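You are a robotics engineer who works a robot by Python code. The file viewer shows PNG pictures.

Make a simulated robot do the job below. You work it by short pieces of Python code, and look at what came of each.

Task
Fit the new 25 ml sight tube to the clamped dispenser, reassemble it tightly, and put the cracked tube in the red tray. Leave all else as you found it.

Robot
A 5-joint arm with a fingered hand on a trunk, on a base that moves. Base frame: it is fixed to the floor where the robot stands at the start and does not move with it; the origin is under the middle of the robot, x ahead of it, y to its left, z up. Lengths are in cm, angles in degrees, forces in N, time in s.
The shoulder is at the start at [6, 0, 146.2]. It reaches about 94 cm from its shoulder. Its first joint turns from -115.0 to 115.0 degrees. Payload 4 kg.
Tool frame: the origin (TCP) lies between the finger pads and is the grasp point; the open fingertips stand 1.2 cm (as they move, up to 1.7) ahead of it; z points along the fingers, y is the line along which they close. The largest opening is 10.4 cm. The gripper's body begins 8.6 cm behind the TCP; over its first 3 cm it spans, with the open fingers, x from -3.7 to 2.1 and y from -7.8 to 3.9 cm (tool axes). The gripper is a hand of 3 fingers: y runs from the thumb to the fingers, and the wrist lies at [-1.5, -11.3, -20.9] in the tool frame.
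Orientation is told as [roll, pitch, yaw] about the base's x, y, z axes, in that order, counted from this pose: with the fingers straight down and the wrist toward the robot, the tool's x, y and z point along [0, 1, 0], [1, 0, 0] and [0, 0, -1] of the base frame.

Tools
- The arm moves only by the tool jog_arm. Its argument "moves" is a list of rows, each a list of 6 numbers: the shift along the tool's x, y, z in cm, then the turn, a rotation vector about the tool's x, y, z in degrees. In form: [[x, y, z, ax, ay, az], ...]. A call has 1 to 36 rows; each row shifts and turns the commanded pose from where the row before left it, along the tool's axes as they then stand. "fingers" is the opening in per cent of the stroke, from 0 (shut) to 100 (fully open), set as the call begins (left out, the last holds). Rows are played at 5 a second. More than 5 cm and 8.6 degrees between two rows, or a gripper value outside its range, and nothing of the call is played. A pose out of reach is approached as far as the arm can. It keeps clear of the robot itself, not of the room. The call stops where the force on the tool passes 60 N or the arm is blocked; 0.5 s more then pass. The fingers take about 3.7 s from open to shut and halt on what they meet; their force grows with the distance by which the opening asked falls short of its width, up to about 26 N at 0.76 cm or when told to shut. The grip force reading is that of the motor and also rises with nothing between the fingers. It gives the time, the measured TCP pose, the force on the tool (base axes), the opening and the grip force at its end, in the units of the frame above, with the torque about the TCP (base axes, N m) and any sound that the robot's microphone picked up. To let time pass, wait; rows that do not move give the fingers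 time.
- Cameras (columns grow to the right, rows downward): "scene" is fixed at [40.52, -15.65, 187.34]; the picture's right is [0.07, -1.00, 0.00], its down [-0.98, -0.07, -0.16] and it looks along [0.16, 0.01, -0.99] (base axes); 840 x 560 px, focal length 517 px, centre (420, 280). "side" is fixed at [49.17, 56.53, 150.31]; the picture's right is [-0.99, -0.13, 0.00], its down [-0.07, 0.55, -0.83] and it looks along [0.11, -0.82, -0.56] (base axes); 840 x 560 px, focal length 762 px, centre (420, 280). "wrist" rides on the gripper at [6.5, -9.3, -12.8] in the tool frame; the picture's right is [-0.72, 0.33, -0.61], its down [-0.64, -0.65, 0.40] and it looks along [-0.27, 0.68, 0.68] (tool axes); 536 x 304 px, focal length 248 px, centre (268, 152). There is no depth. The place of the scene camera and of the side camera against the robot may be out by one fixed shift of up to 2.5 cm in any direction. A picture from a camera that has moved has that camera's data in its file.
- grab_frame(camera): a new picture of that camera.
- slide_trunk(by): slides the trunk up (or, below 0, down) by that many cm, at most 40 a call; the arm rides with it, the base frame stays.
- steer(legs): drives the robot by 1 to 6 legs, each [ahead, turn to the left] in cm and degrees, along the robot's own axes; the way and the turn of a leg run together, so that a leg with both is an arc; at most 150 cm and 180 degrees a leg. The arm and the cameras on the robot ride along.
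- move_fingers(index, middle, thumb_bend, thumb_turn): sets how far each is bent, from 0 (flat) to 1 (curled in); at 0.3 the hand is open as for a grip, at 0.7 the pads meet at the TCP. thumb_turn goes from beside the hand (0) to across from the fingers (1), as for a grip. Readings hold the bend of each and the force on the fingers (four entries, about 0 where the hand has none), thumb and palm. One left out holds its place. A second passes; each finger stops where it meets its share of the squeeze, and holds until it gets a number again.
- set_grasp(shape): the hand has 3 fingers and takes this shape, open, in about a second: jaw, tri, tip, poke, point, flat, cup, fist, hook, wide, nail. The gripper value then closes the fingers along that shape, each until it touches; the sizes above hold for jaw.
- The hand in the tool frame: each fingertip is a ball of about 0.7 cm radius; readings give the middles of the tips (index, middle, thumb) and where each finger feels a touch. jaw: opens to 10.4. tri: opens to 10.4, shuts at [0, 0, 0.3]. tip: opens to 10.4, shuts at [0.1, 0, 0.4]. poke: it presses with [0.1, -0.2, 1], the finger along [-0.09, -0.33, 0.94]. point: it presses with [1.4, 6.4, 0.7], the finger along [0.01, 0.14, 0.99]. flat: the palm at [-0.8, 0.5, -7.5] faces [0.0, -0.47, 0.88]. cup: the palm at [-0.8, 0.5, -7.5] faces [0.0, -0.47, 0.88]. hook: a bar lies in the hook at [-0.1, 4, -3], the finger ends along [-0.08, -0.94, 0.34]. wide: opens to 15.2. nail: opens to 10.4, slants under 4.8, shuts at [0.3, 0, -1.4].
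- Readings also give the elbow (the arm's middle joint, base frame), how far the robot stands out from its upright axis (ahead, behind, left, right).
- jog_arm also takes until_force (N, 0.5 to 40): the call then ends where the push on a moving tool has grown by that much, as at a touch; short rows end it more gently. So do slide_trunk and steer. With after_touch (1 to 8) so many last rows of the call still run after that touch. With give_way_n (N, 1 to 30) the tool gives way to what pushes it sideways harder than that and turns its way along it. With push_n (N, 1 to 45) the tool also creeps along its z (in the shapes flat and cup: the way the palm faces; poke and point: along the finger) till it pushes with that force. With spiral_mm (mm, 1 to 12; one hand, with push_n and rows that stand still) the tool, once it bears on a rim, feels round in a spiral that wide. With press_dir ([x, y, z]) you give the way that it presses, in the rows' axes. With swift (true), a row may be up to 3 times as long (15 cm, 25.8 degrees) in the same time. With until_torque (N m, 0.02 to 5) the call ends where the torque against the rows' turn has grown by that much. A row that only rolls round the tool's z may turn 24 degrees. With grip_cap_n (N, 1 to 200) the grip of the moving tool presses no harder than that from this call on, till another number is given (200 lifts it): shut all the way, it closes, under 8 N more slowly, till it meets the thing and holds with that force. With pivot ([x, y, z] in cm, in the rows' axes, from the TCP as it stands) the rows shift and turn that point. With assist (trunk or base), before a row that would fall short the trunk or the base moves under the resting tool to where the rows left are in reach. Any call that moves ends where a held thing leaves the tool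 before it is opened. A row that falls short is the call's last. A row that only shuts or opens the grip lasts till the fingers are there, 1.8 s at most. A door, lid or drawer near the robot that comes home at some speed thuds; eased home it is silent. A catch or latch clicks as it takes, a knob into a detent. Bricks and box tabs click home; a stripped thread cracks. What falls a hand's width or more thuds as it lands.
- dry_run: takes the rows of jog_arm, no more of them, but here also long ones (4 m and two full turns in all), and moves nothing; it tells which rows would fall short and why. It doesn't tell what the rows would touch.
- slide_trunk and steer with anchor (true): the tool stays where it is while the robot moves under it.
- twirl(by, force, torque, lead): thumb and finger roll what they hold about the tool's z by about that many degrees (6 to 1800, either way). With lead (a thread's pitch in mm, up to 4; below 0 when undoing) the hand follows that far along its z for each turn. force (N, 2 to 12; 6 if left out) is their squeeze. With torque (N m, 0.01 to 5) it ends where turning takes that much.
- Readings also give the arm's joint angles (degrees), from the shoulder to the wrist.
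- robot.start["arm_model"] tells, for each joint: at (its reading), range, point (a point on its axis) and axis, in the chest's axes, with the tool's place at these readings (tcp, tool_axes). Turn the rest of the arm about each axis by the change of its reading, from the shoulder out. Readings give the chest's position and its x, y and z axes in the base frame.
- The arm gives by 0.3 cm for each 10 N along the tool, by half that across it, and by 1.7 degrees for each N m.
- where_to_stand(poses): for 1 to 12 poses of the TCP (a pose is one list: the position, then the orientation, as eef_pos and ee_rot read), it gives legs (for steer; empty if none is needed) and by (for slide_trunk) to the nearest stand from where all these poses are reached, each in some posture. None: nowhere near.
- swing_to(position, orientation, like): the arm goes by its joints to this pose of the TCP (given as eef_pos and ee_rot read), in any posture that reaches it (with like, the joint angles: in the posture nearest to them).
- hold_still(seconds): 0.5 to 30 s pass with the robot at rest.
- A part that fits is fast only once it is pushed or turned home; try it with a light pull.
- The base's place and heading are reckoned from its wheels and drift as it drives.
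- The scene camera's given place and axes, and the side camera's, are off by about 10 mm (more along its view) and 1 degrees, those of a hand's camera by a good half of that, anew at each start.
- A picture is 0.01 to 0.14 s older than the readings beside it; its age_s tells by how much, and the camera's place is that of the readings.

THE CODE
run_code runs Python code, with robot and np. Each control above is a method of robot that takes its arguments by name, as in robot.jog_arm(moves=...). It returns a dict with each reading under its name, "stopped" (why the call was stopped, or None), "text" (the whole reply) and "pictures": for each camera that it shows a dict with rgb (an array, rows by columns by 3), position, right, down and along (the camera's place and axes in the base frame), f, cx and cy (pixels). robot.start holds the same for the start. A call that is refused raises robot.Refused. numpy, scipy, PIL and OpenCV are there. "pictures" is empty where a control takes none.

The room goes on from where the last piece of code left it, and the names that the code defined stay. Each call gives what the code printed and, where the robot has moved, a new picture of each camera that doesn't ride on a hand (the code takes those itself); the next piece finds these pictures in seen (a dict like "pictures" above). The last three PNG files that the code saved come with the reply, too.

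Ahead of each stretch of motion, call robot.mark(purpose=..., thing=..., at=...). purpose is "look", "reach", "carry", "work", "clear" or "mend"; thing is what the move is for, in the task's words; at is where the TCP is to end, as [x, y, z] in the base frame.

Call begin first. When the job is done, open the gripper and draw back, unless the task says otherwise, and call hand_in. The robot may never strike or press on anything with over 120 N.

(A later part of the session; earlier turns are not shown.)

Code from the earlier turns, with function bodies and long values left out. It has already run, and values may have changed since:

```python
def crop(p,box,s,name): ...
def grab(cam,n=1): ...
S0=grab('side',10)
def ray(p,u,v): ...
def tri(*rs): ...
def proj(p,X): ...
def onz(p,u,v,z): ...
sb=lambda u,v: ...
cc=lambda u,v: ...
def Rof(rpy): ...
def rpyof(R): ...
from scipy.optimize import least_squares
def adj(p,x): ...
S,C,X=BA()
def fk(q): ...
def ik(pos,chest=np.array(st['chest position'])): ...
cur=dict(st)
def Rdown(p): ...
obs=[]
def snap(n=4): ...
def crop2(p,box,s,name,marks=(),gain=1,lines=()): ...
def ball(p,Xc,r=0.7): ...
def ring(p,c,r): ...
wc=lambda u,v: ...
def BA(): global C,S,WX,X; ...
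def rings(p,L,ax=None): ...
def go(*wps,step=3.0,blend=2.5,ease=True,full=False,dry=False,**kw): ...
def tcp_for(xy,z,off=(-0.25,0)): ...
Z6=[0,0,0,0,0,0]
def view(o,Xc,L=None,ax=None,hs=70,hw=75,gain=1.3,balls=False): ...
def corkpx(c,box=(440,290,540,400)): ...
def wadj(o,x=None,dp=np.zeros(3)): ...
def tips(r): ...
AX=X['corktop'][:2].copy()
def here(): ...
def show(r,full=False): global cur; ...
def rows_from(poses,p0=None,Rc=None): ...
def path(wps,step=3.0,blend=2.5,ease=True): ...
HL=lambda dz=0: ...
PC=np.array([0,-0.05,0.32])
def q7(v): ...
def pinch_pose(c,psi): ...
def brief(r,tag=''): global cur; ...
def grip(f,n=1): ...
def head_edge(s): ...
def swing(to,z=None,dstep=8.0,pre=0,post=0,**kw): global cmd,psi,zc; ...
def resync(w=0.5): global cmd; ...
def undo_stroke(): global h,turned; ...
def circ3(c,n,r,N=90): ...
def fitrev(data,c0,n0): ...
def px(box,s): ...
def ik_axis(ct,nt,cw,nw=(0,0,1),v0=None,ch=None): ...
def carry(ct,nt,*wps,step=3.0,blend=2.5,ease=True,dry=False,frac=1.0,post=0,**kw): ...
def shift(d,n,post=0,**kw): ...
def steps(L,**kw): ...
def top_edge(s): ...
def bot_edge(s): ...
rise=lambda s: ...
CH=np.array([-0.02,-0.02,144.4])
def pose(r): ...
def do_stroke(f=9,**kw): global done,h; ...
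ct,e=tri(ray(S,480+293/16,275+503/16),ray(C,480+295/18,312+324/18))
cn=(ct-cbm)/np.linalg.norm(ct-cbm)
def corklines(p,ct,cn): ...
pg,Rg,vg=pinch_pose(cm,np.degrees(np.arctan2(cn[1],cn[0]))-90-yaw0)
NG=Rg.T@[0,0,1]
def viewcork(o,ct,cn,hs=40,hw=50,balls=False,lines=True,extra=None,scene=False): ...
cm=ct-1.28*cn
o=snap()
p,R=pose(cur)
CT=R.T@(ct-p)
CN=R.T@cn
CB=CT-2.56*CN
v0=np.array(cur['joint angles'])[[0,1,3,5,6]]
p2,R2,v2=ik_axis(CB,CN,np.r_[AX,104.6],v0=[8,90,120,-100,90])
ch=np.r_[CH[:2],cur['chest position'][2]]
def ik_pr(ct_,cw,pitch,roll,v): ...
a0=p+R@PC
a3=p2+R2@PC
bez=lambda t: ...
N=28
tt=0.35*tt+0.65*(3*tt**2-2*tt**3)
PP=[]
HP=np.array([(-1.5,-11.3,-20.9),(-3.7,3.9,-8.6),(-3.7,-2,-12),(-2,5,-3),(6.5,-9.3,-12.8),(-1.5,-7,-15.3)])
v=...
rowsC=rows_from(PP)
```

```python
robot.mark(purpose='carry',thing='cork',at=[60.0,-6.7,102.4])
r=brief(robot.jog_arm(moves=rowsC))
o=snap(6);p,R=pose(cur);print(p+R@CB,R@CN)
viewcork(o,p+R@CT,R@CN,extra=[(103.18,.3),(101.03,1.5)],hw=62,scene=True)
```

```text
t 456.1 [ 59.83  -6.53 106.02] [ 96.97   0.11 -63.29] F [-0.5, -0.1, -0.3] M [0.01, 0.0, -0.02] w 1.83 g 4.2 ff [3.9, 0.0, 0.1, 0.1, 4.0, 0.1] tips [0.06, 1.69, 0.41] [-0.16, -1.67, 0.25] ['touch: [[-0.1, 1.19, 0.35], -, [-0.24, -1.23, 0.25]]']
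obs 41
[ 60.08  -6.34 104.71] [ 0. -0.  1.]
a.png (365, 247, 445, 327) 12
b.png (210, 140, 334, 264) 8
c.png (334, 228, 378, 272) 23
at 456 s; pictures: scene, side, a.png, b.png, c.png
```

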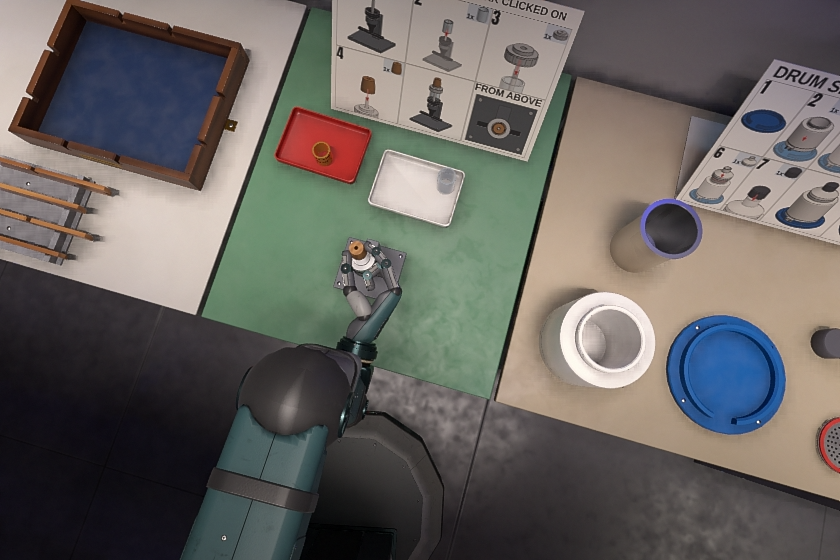

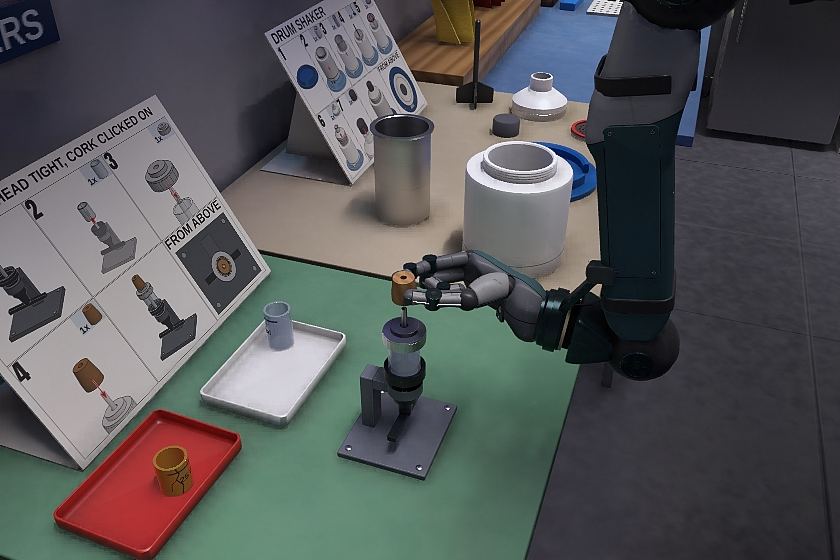

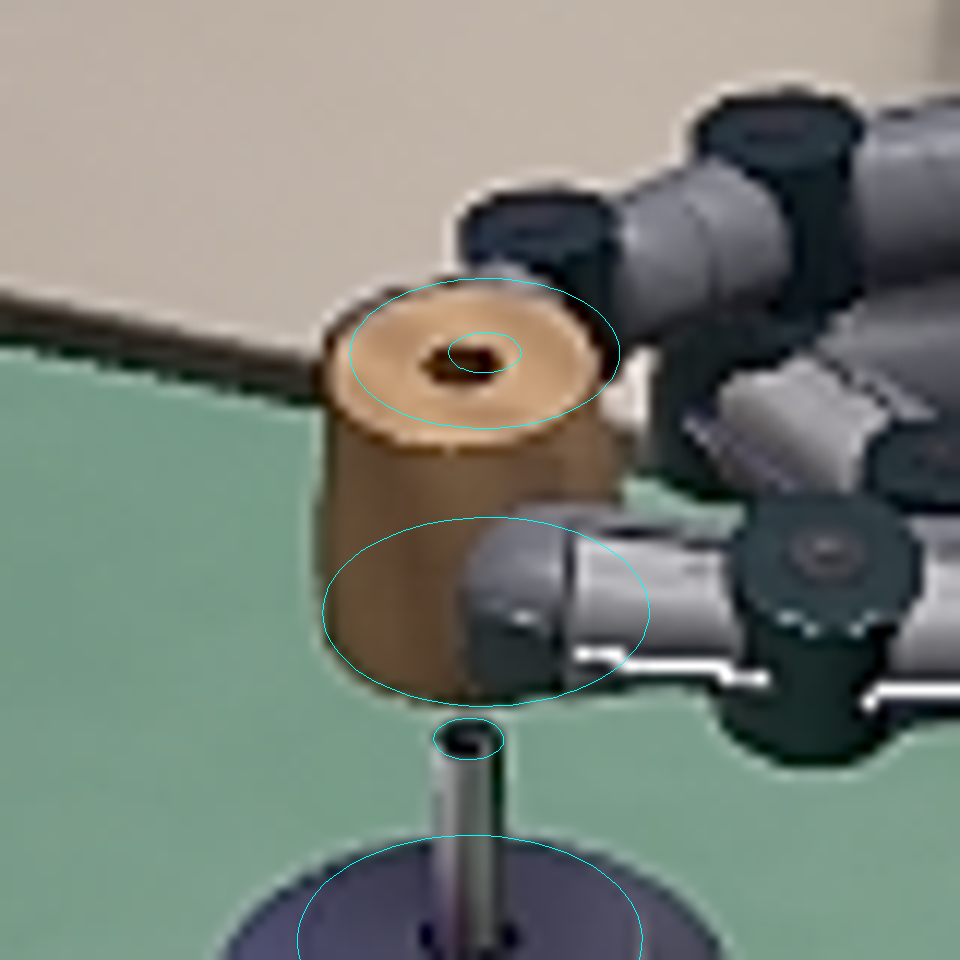

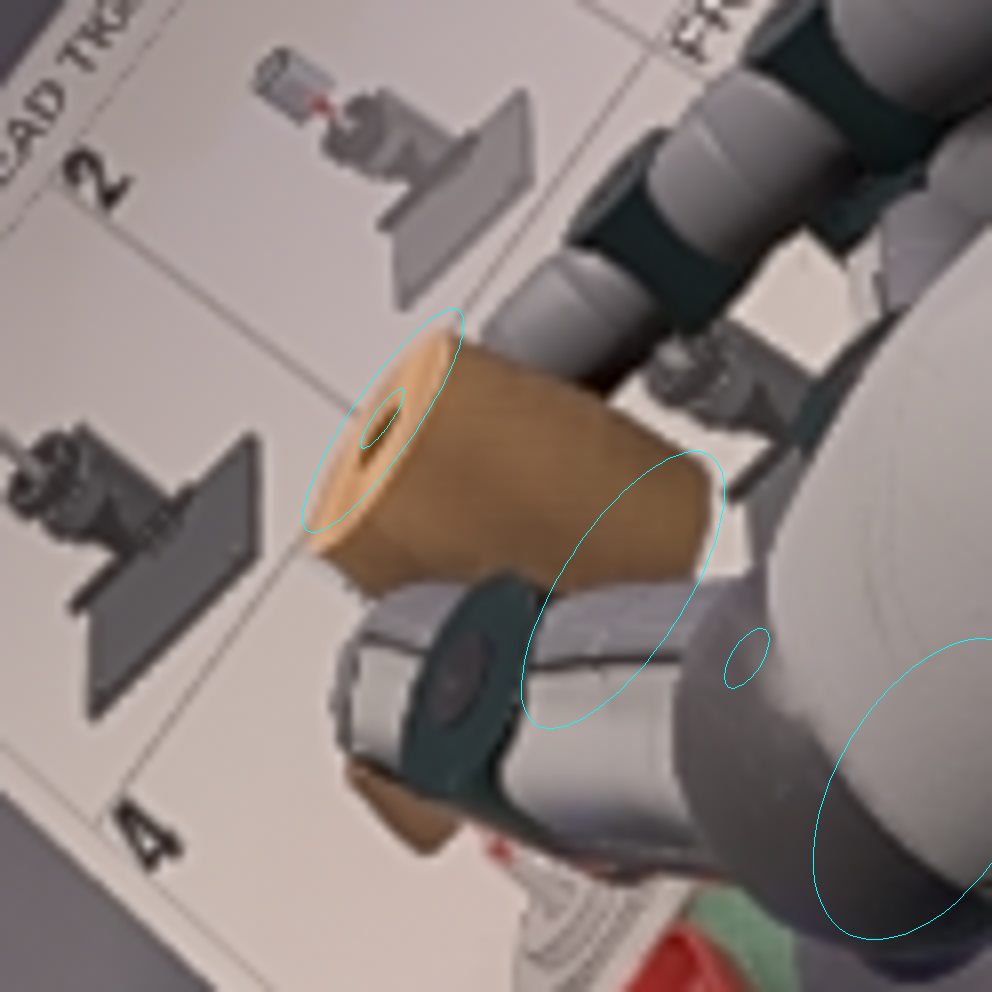

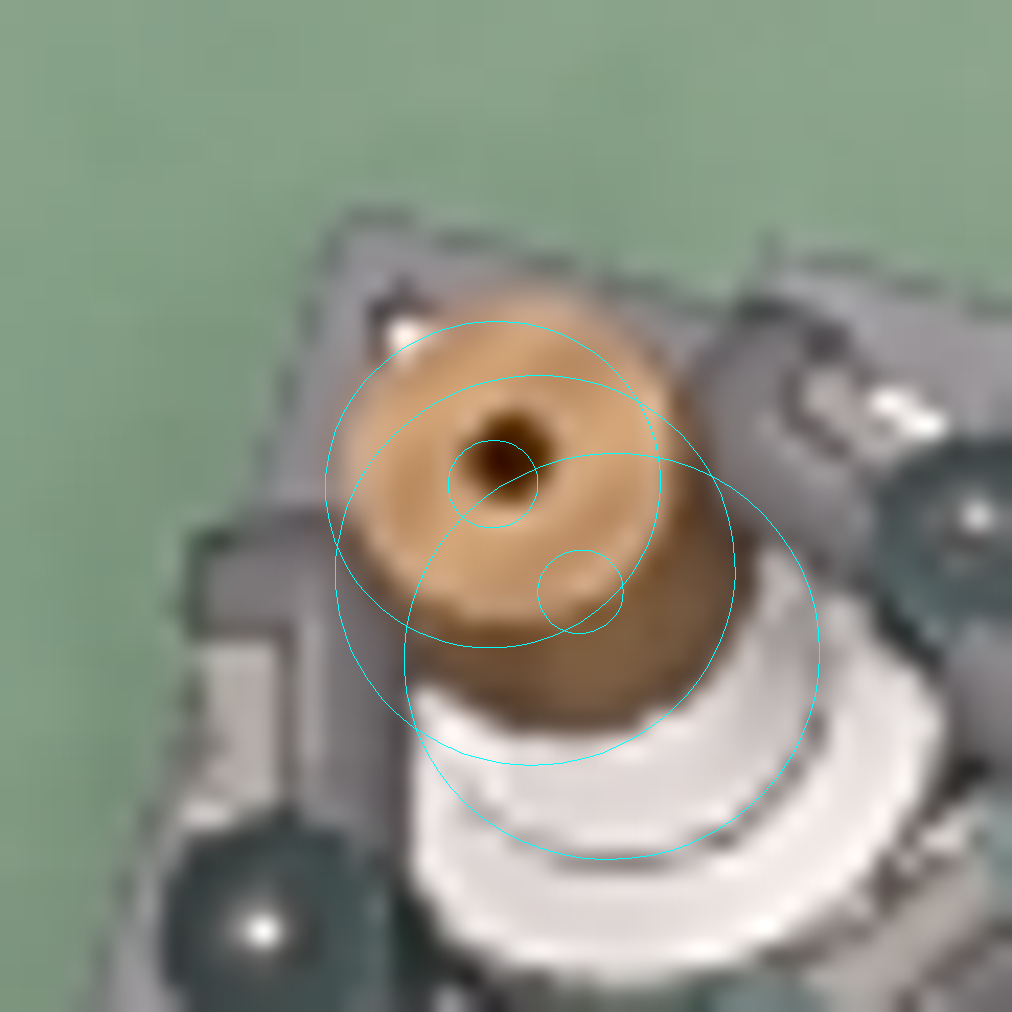

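```python
ref=tri(ray(S,404.1,304.25),ray(C,359.2,253.0))[0];print(ref)
ps_=px((365,247),12);pc_=px((334,228),23)
c,n=fitrev([(S,0,0,ps_([(463,365)])),(C,0,0,pc_([(510,459)])),(S,0,1.12,ps_([(327,368),(600,362),(463,445)])),(S,-2.55,1.33,ps_([(314,610),(465,708),(370,685)])),(C,-2.55,1.33,pc_([(757,560),(570,735),(700,683),(440,692)]))],[60.25,-6.5,107.2],[0,0,1])
print(c,n,c-2.55*n)
ps_=px((350,285),8);pc_=px((325,225),11)
c0,n0=fitrev([(S,0,0,ps_([(433,154)])),(C,0,0,pc_([(376,308)])),(S,0,1.12,ps_([(346,156),(521,152),(433,208)])),(S,-2.55,1.33,ps_([(331,315),(436,378),(540,315)])),(C,-2.55,1.33,pc_([(485,340),(398,428),(458,400)]))],[60.25,-6.5,103.7],[0,0,1])
print(c0,n0,c0-2.55*n0)
```

```text
[ 60.26  -6.53 103.7 ]
rms 0.11504964830856382
[ 60.28  -6.43 107.07] [0.01 0.04 1.  ] [ 60.25  -6.53 104.52]
rms 0.21761820840807614
[ 60.25  -6.52 103.69] [0.   0.01 1.  ] [ 60.25  -6.54 101.14]
at 456 s; pictures: none, as the robot has not moved
```

```python
p,R=pose(cur);cb=c-2.55*n;CB=R.T@(cb-p);CN=R.T@np.array([0.01,0.028,1]);CN/=np.linalg.norm(CN);CT=CB+2.55*CN
CAX=np.array([60.25,-6.53])
carry(CB,CN,np.r_[CAX,103.45],step=0.45)
o=snap(6);p,R=pose(cur);print(p+R@CB,R@CN)
viewcork(o,np.r_[CAX,106.0],np.array([0,0,1.]),extra=[(103.18,.3),(101.03,1.5)],hw=62,hs=32,scene=True)
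```

```text
t 457.2 [ 59.86  -6.58 104.9 ] [ 98.04   1.17 -63.13] F [-0.2, -0.1, -0.5] M [0.0, -0.03, 0.01] w 2.0 g 4.2 ff [4.2, 0.1, 0.0, 0.0, 4.2, 0.0] tips [0.06, 1.69, 0.41] [0.01, -1.69, 0.29] ['touch: [[-0.12, 1.18, 0.44], -, [-0.09, -1.07, 0.29]]']
obs 42
[ 60.29  -6.55 103.4 ] [0. 0. 1.]
a.png (372, 264, 436, 328) 16
b.png (212, 140, 336, 264) 8
c.png (336, 229, 380, 273) 23
at 457 s; pictures: scene, side, a.png, b.png, c.png
```

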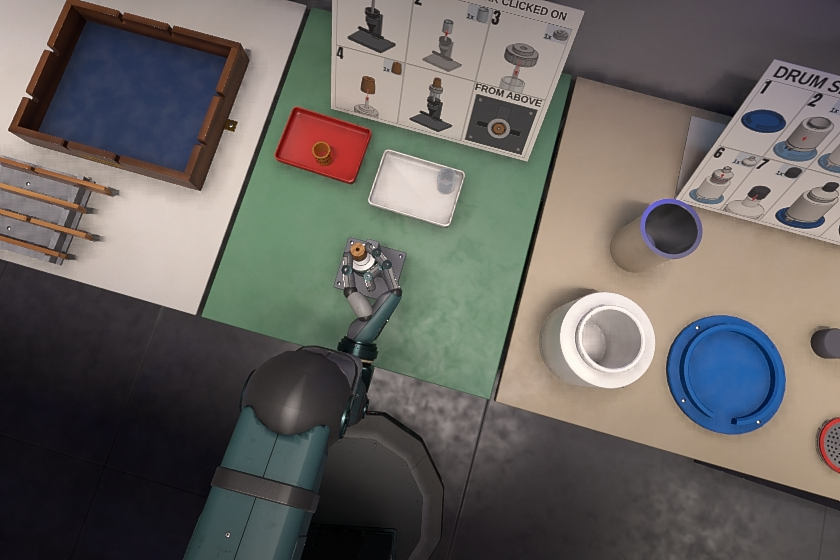

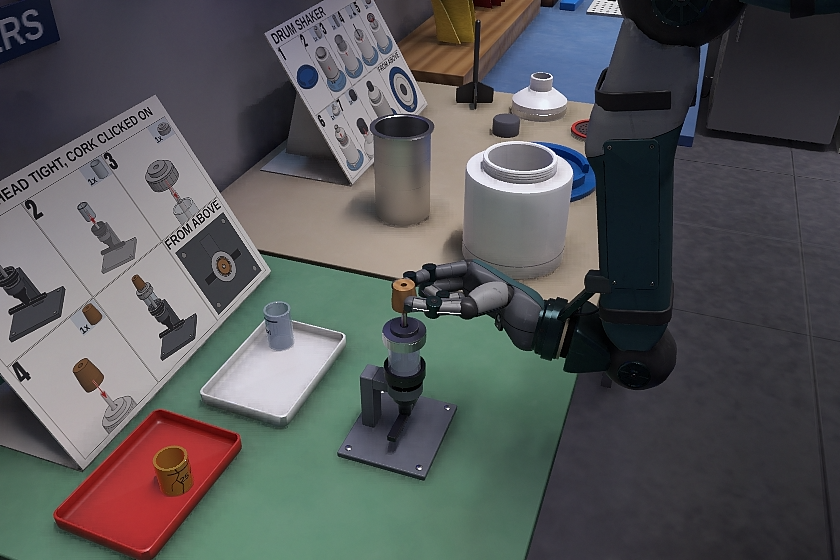

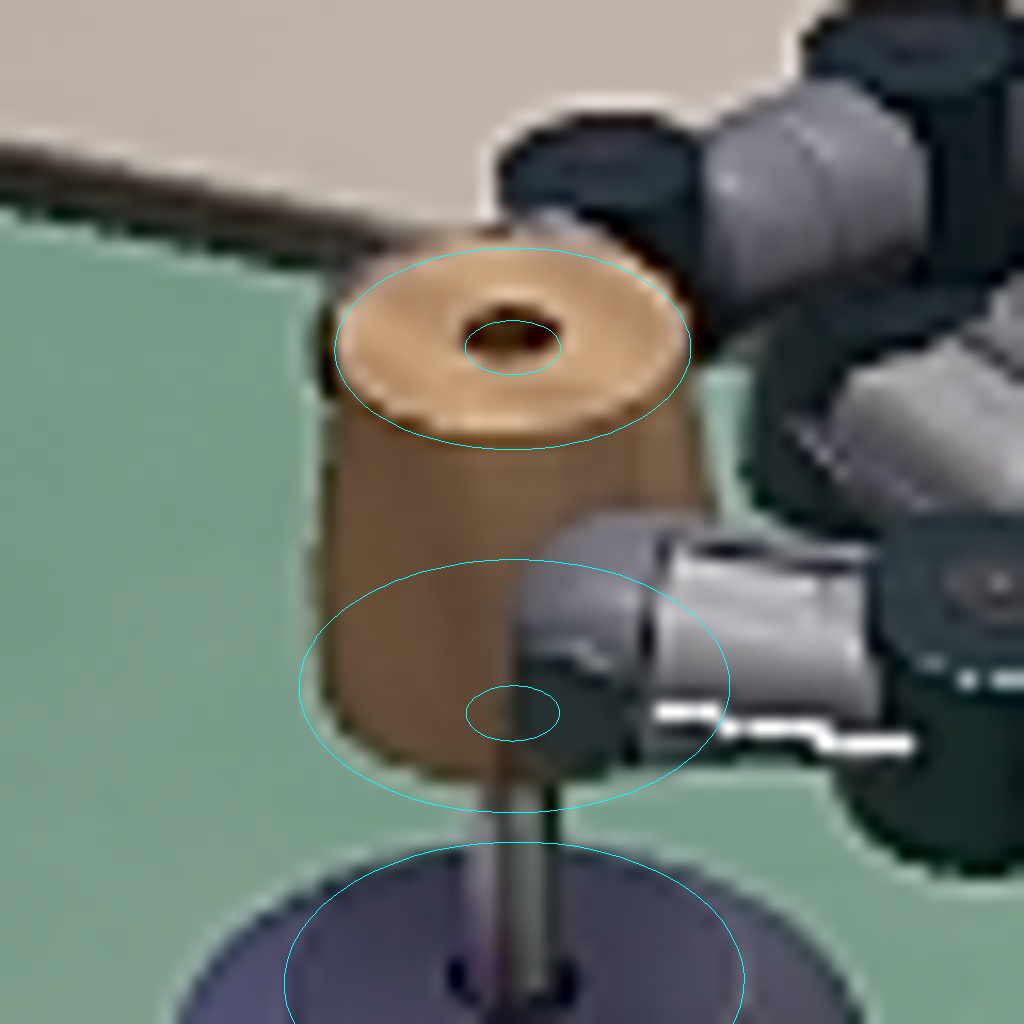

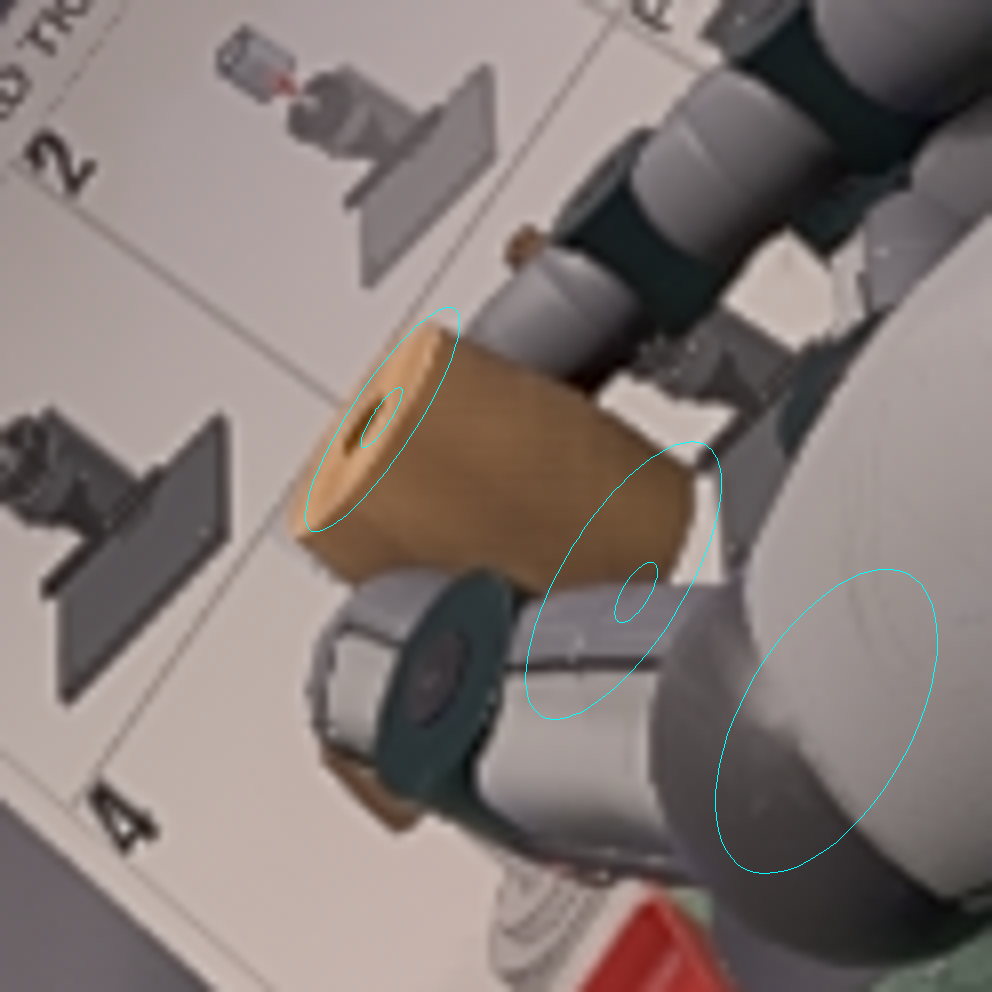

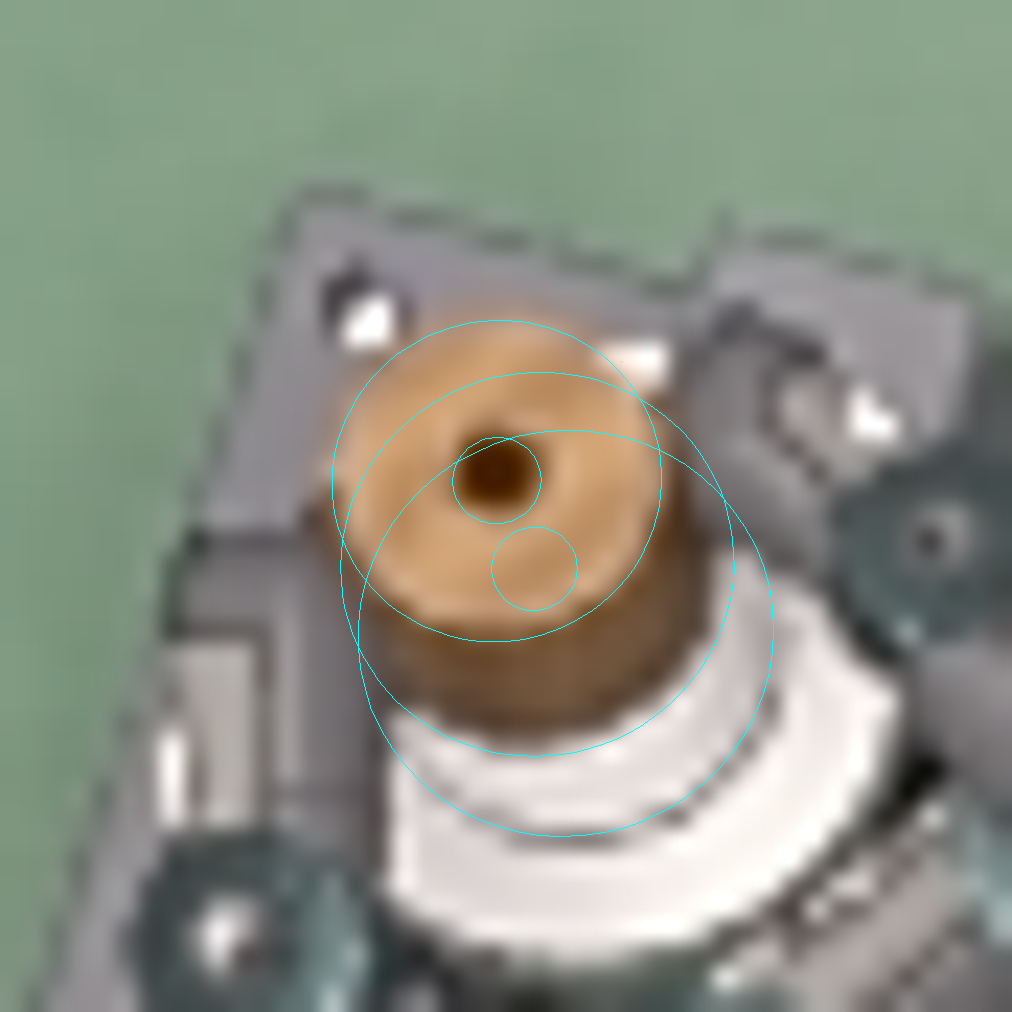

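```python
steps([(0,0,-0.2)]*14,until_force=2.8)
o=snap(4);p,R=pose(cur);print(p+R@CB,R@CN)
viewcork(o,np.r_[CAX,(p+R@CT)[2]+0.15],np.array([0,0,1.]),extra=[(101.03,1.5)],hw=62,hs=32,scene=True)
```

```text
t 460.5 [ 59.85  -6.59 102.65] [ 98.04   1.17 -63.13] F [1.5, -0.9, 1.6] M [-0.01, -0.02, -0.03] w 1.96 g 5.3 ff [4.2, 0.1, 0.1, 0.0, 3.6, 0.0] tips [0.06, 1.69, 0.41] [-0.17, -1.85, 0.29] ['touch: [[-0.08, 1.14, 0.4], -, [-0.06, -1.21, 0.33]]', "stopped in row 14: the force on the tool changed by as much as was asked; the commanded pose now lies on the row's line, as far along as the tool got"]
obs 43
[ 60.28  -6.55 101.15] [0. 0. 1.]
a.png (372, 281, 436, 345) 16
b.png (211, 139, 335, 263) 8
c.png (337, 232, 381, 276) 23
at 460 s; pictures: scene, side, a.png, b.png, c.png
```

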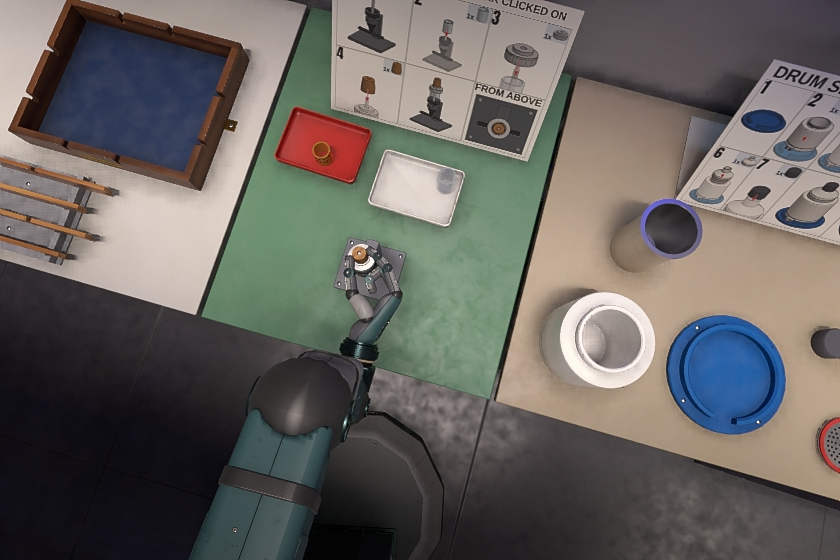

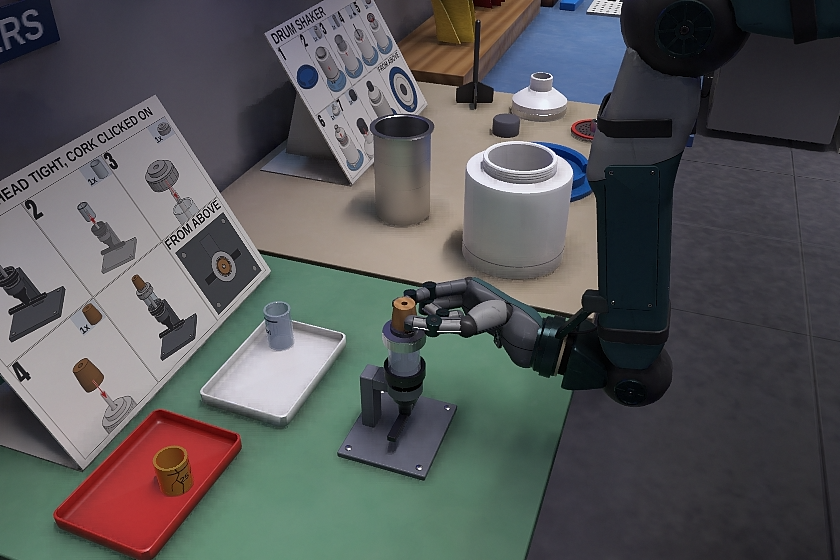

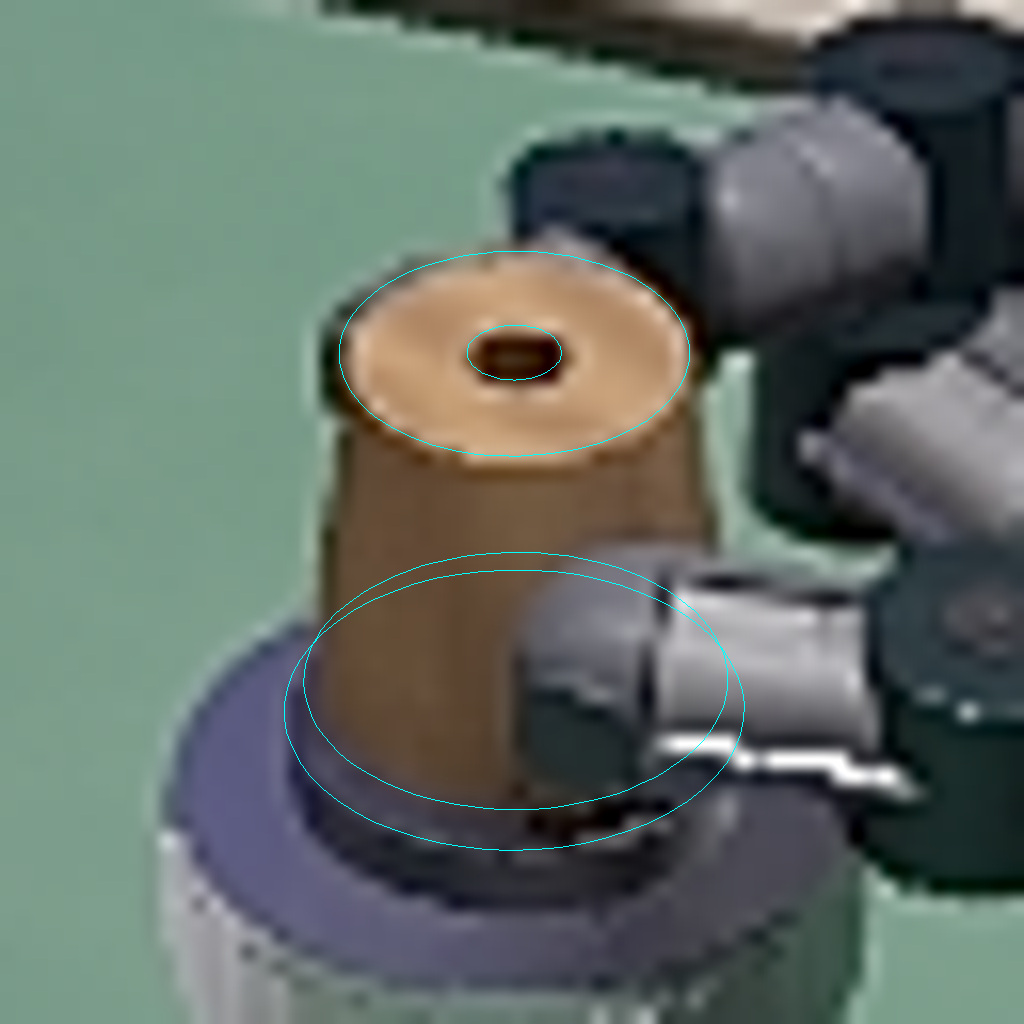

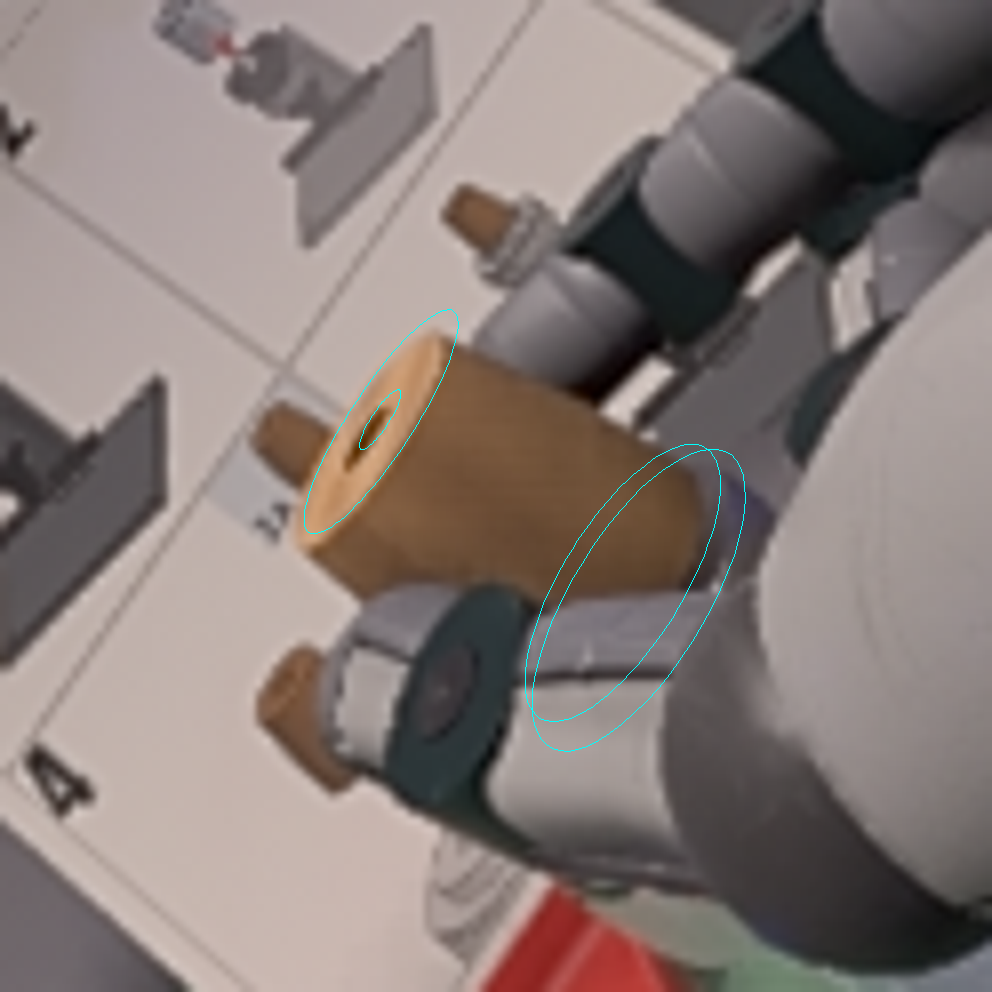

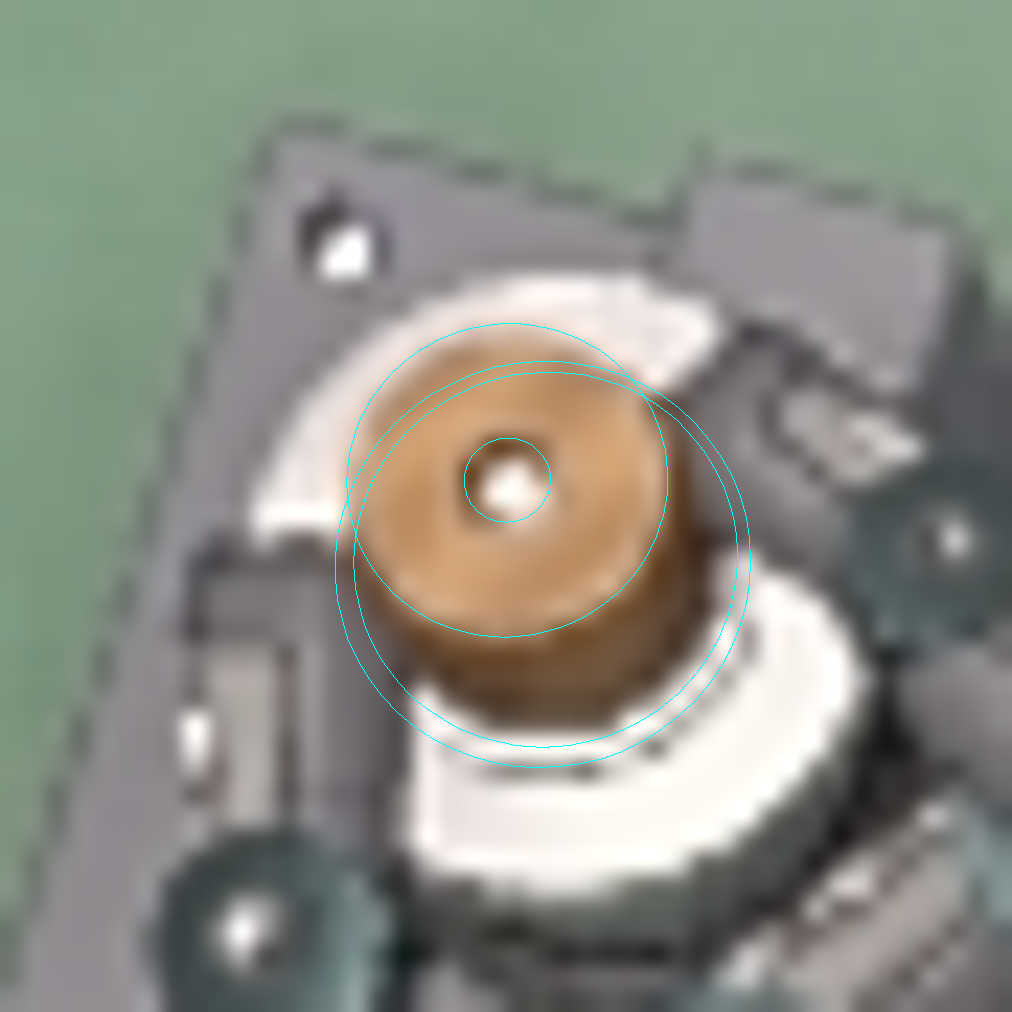

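```python
def cork_y(s):
    a=np.asarray(s['rgb'],float)[299:309,401:408,0];w=np.clip(0.7*np.median(a[-2:])-a,0,None)
    return 299.5+(w.sum(1)*np.arange(10)).sum()/w.sum()
print(cork_y(S0),cork_y(obs[43]['s']))
robot.mark(purpose='work',thing='cork',at=[59.85,-6.6,102.3])
r=steps([(0,0,0)]*2+[(0.03,-0.02,-0.1)]+[(0,0,-0.1)]*4,grip_cap_n=12,until_force=16)
o=snap(4);print(cork_y(o['s']))
viewcork(o,np.r_[CAX,103.69],np.array([0,0,1.]),hw=62,hs=32)
```

```text
304.40759161013125 303.5003660087659
 t 462.1 [ 59.89  -6.61 102.41] [ 98.28   0.99 -63.13] F [-1.2, 0.1, 7.8] M [0.0, -0.02, -0.02] w 1.85 g 11.9 ff [12.1, 0.1, 0.0, 0.1, 12.3, 0.0] tips [0.06, 1.67, 0.37] [0.16, -1.62, 0.29] ['touch: [[0.09, 1.28, 0.47], -, [0.06, -1.11, 0.24]]']
obs 44
303.38850913153385
a.png (372, 282, 436, 346) 16
b.png (210, 139, 334, 263) 8
at 462 s; pictures: scene, side, a.png, b.png
```

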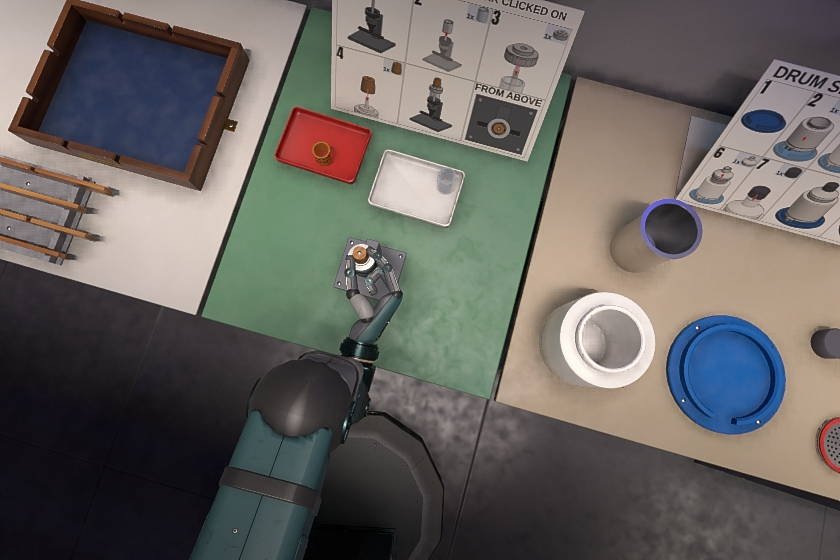

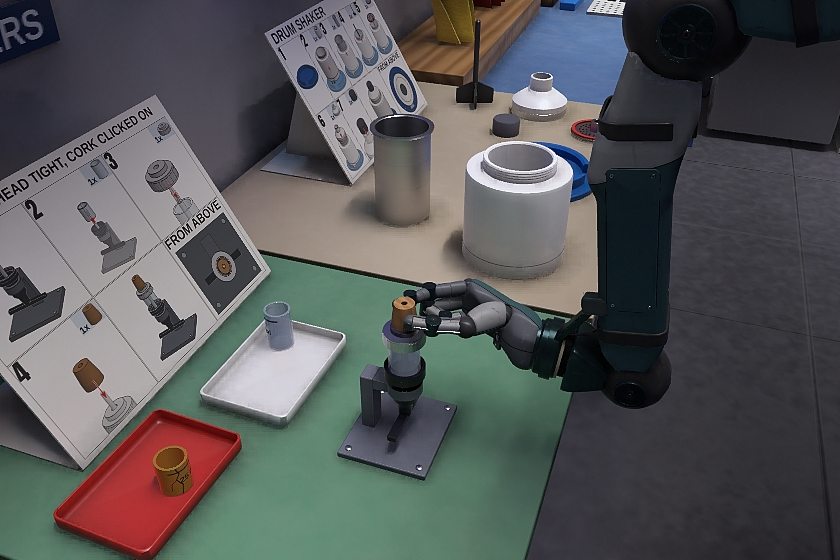

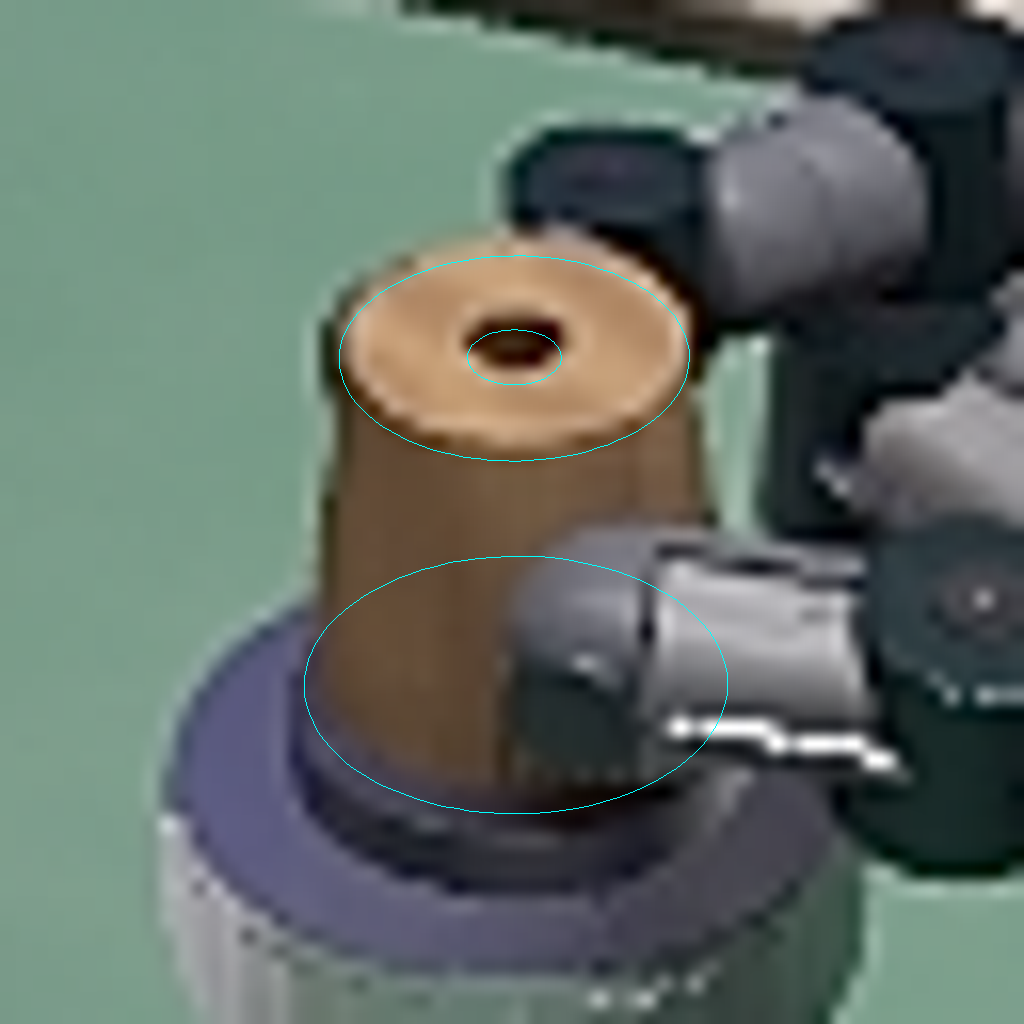

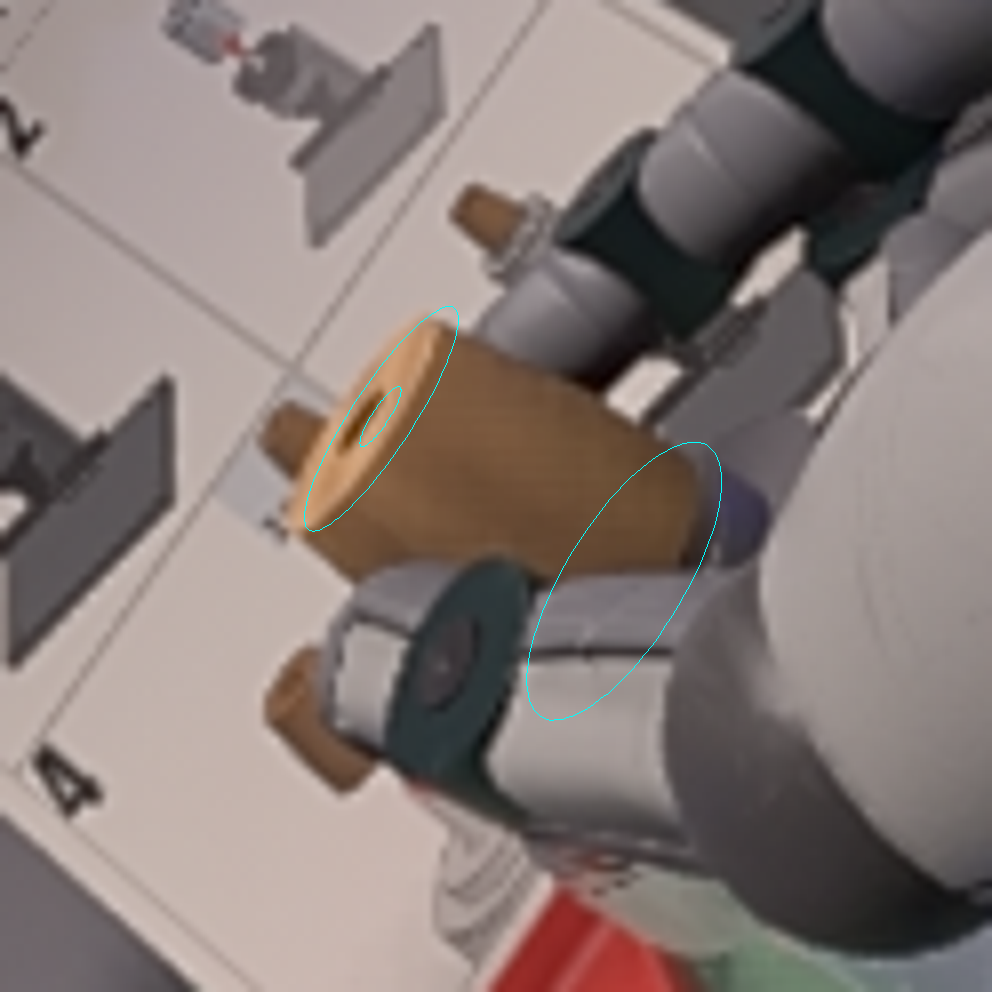

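```python
for i in range(3):
    r=steps([(0,0,-0.1)]*3,grip_cap_n=15)
    y=cork_y(grab('side',2));print(y)
    if r.get('heard') or 'heard' in r['text'] or y>304.1 or r['stopped'] or r['ft_force'][2]>20:break
o=snap(4);viewcork(o,np.r_[CAX,103.69],np.array([0,0,1.]),hw=62,hs=32)
```

```text
t 463.0 [ 59.95  -6.6  102.28] [ 98.43   0.87 -63.12] F [1.4, 0.4, 12.3] M [-0.05, -0.07, 0.0] w 1.86 g 14.9 ff [15.5, 0.0, 0.1, 0.0, 14.2, 0.0] tips [0.04, 1.66, 0.32] [0.2, -1.55, 0.35] ['touch: [[0.05, 1.24, 0.44], -, [0.1, -1.23, 0.27]]', 'heard: snap']
304.3690855174218
obs 45
a.png (372, 282, 436, 346) 16
b.png (209, 138, 333, 262) 8
at 463 s; pictures: scene, side, a.png, b.png
```

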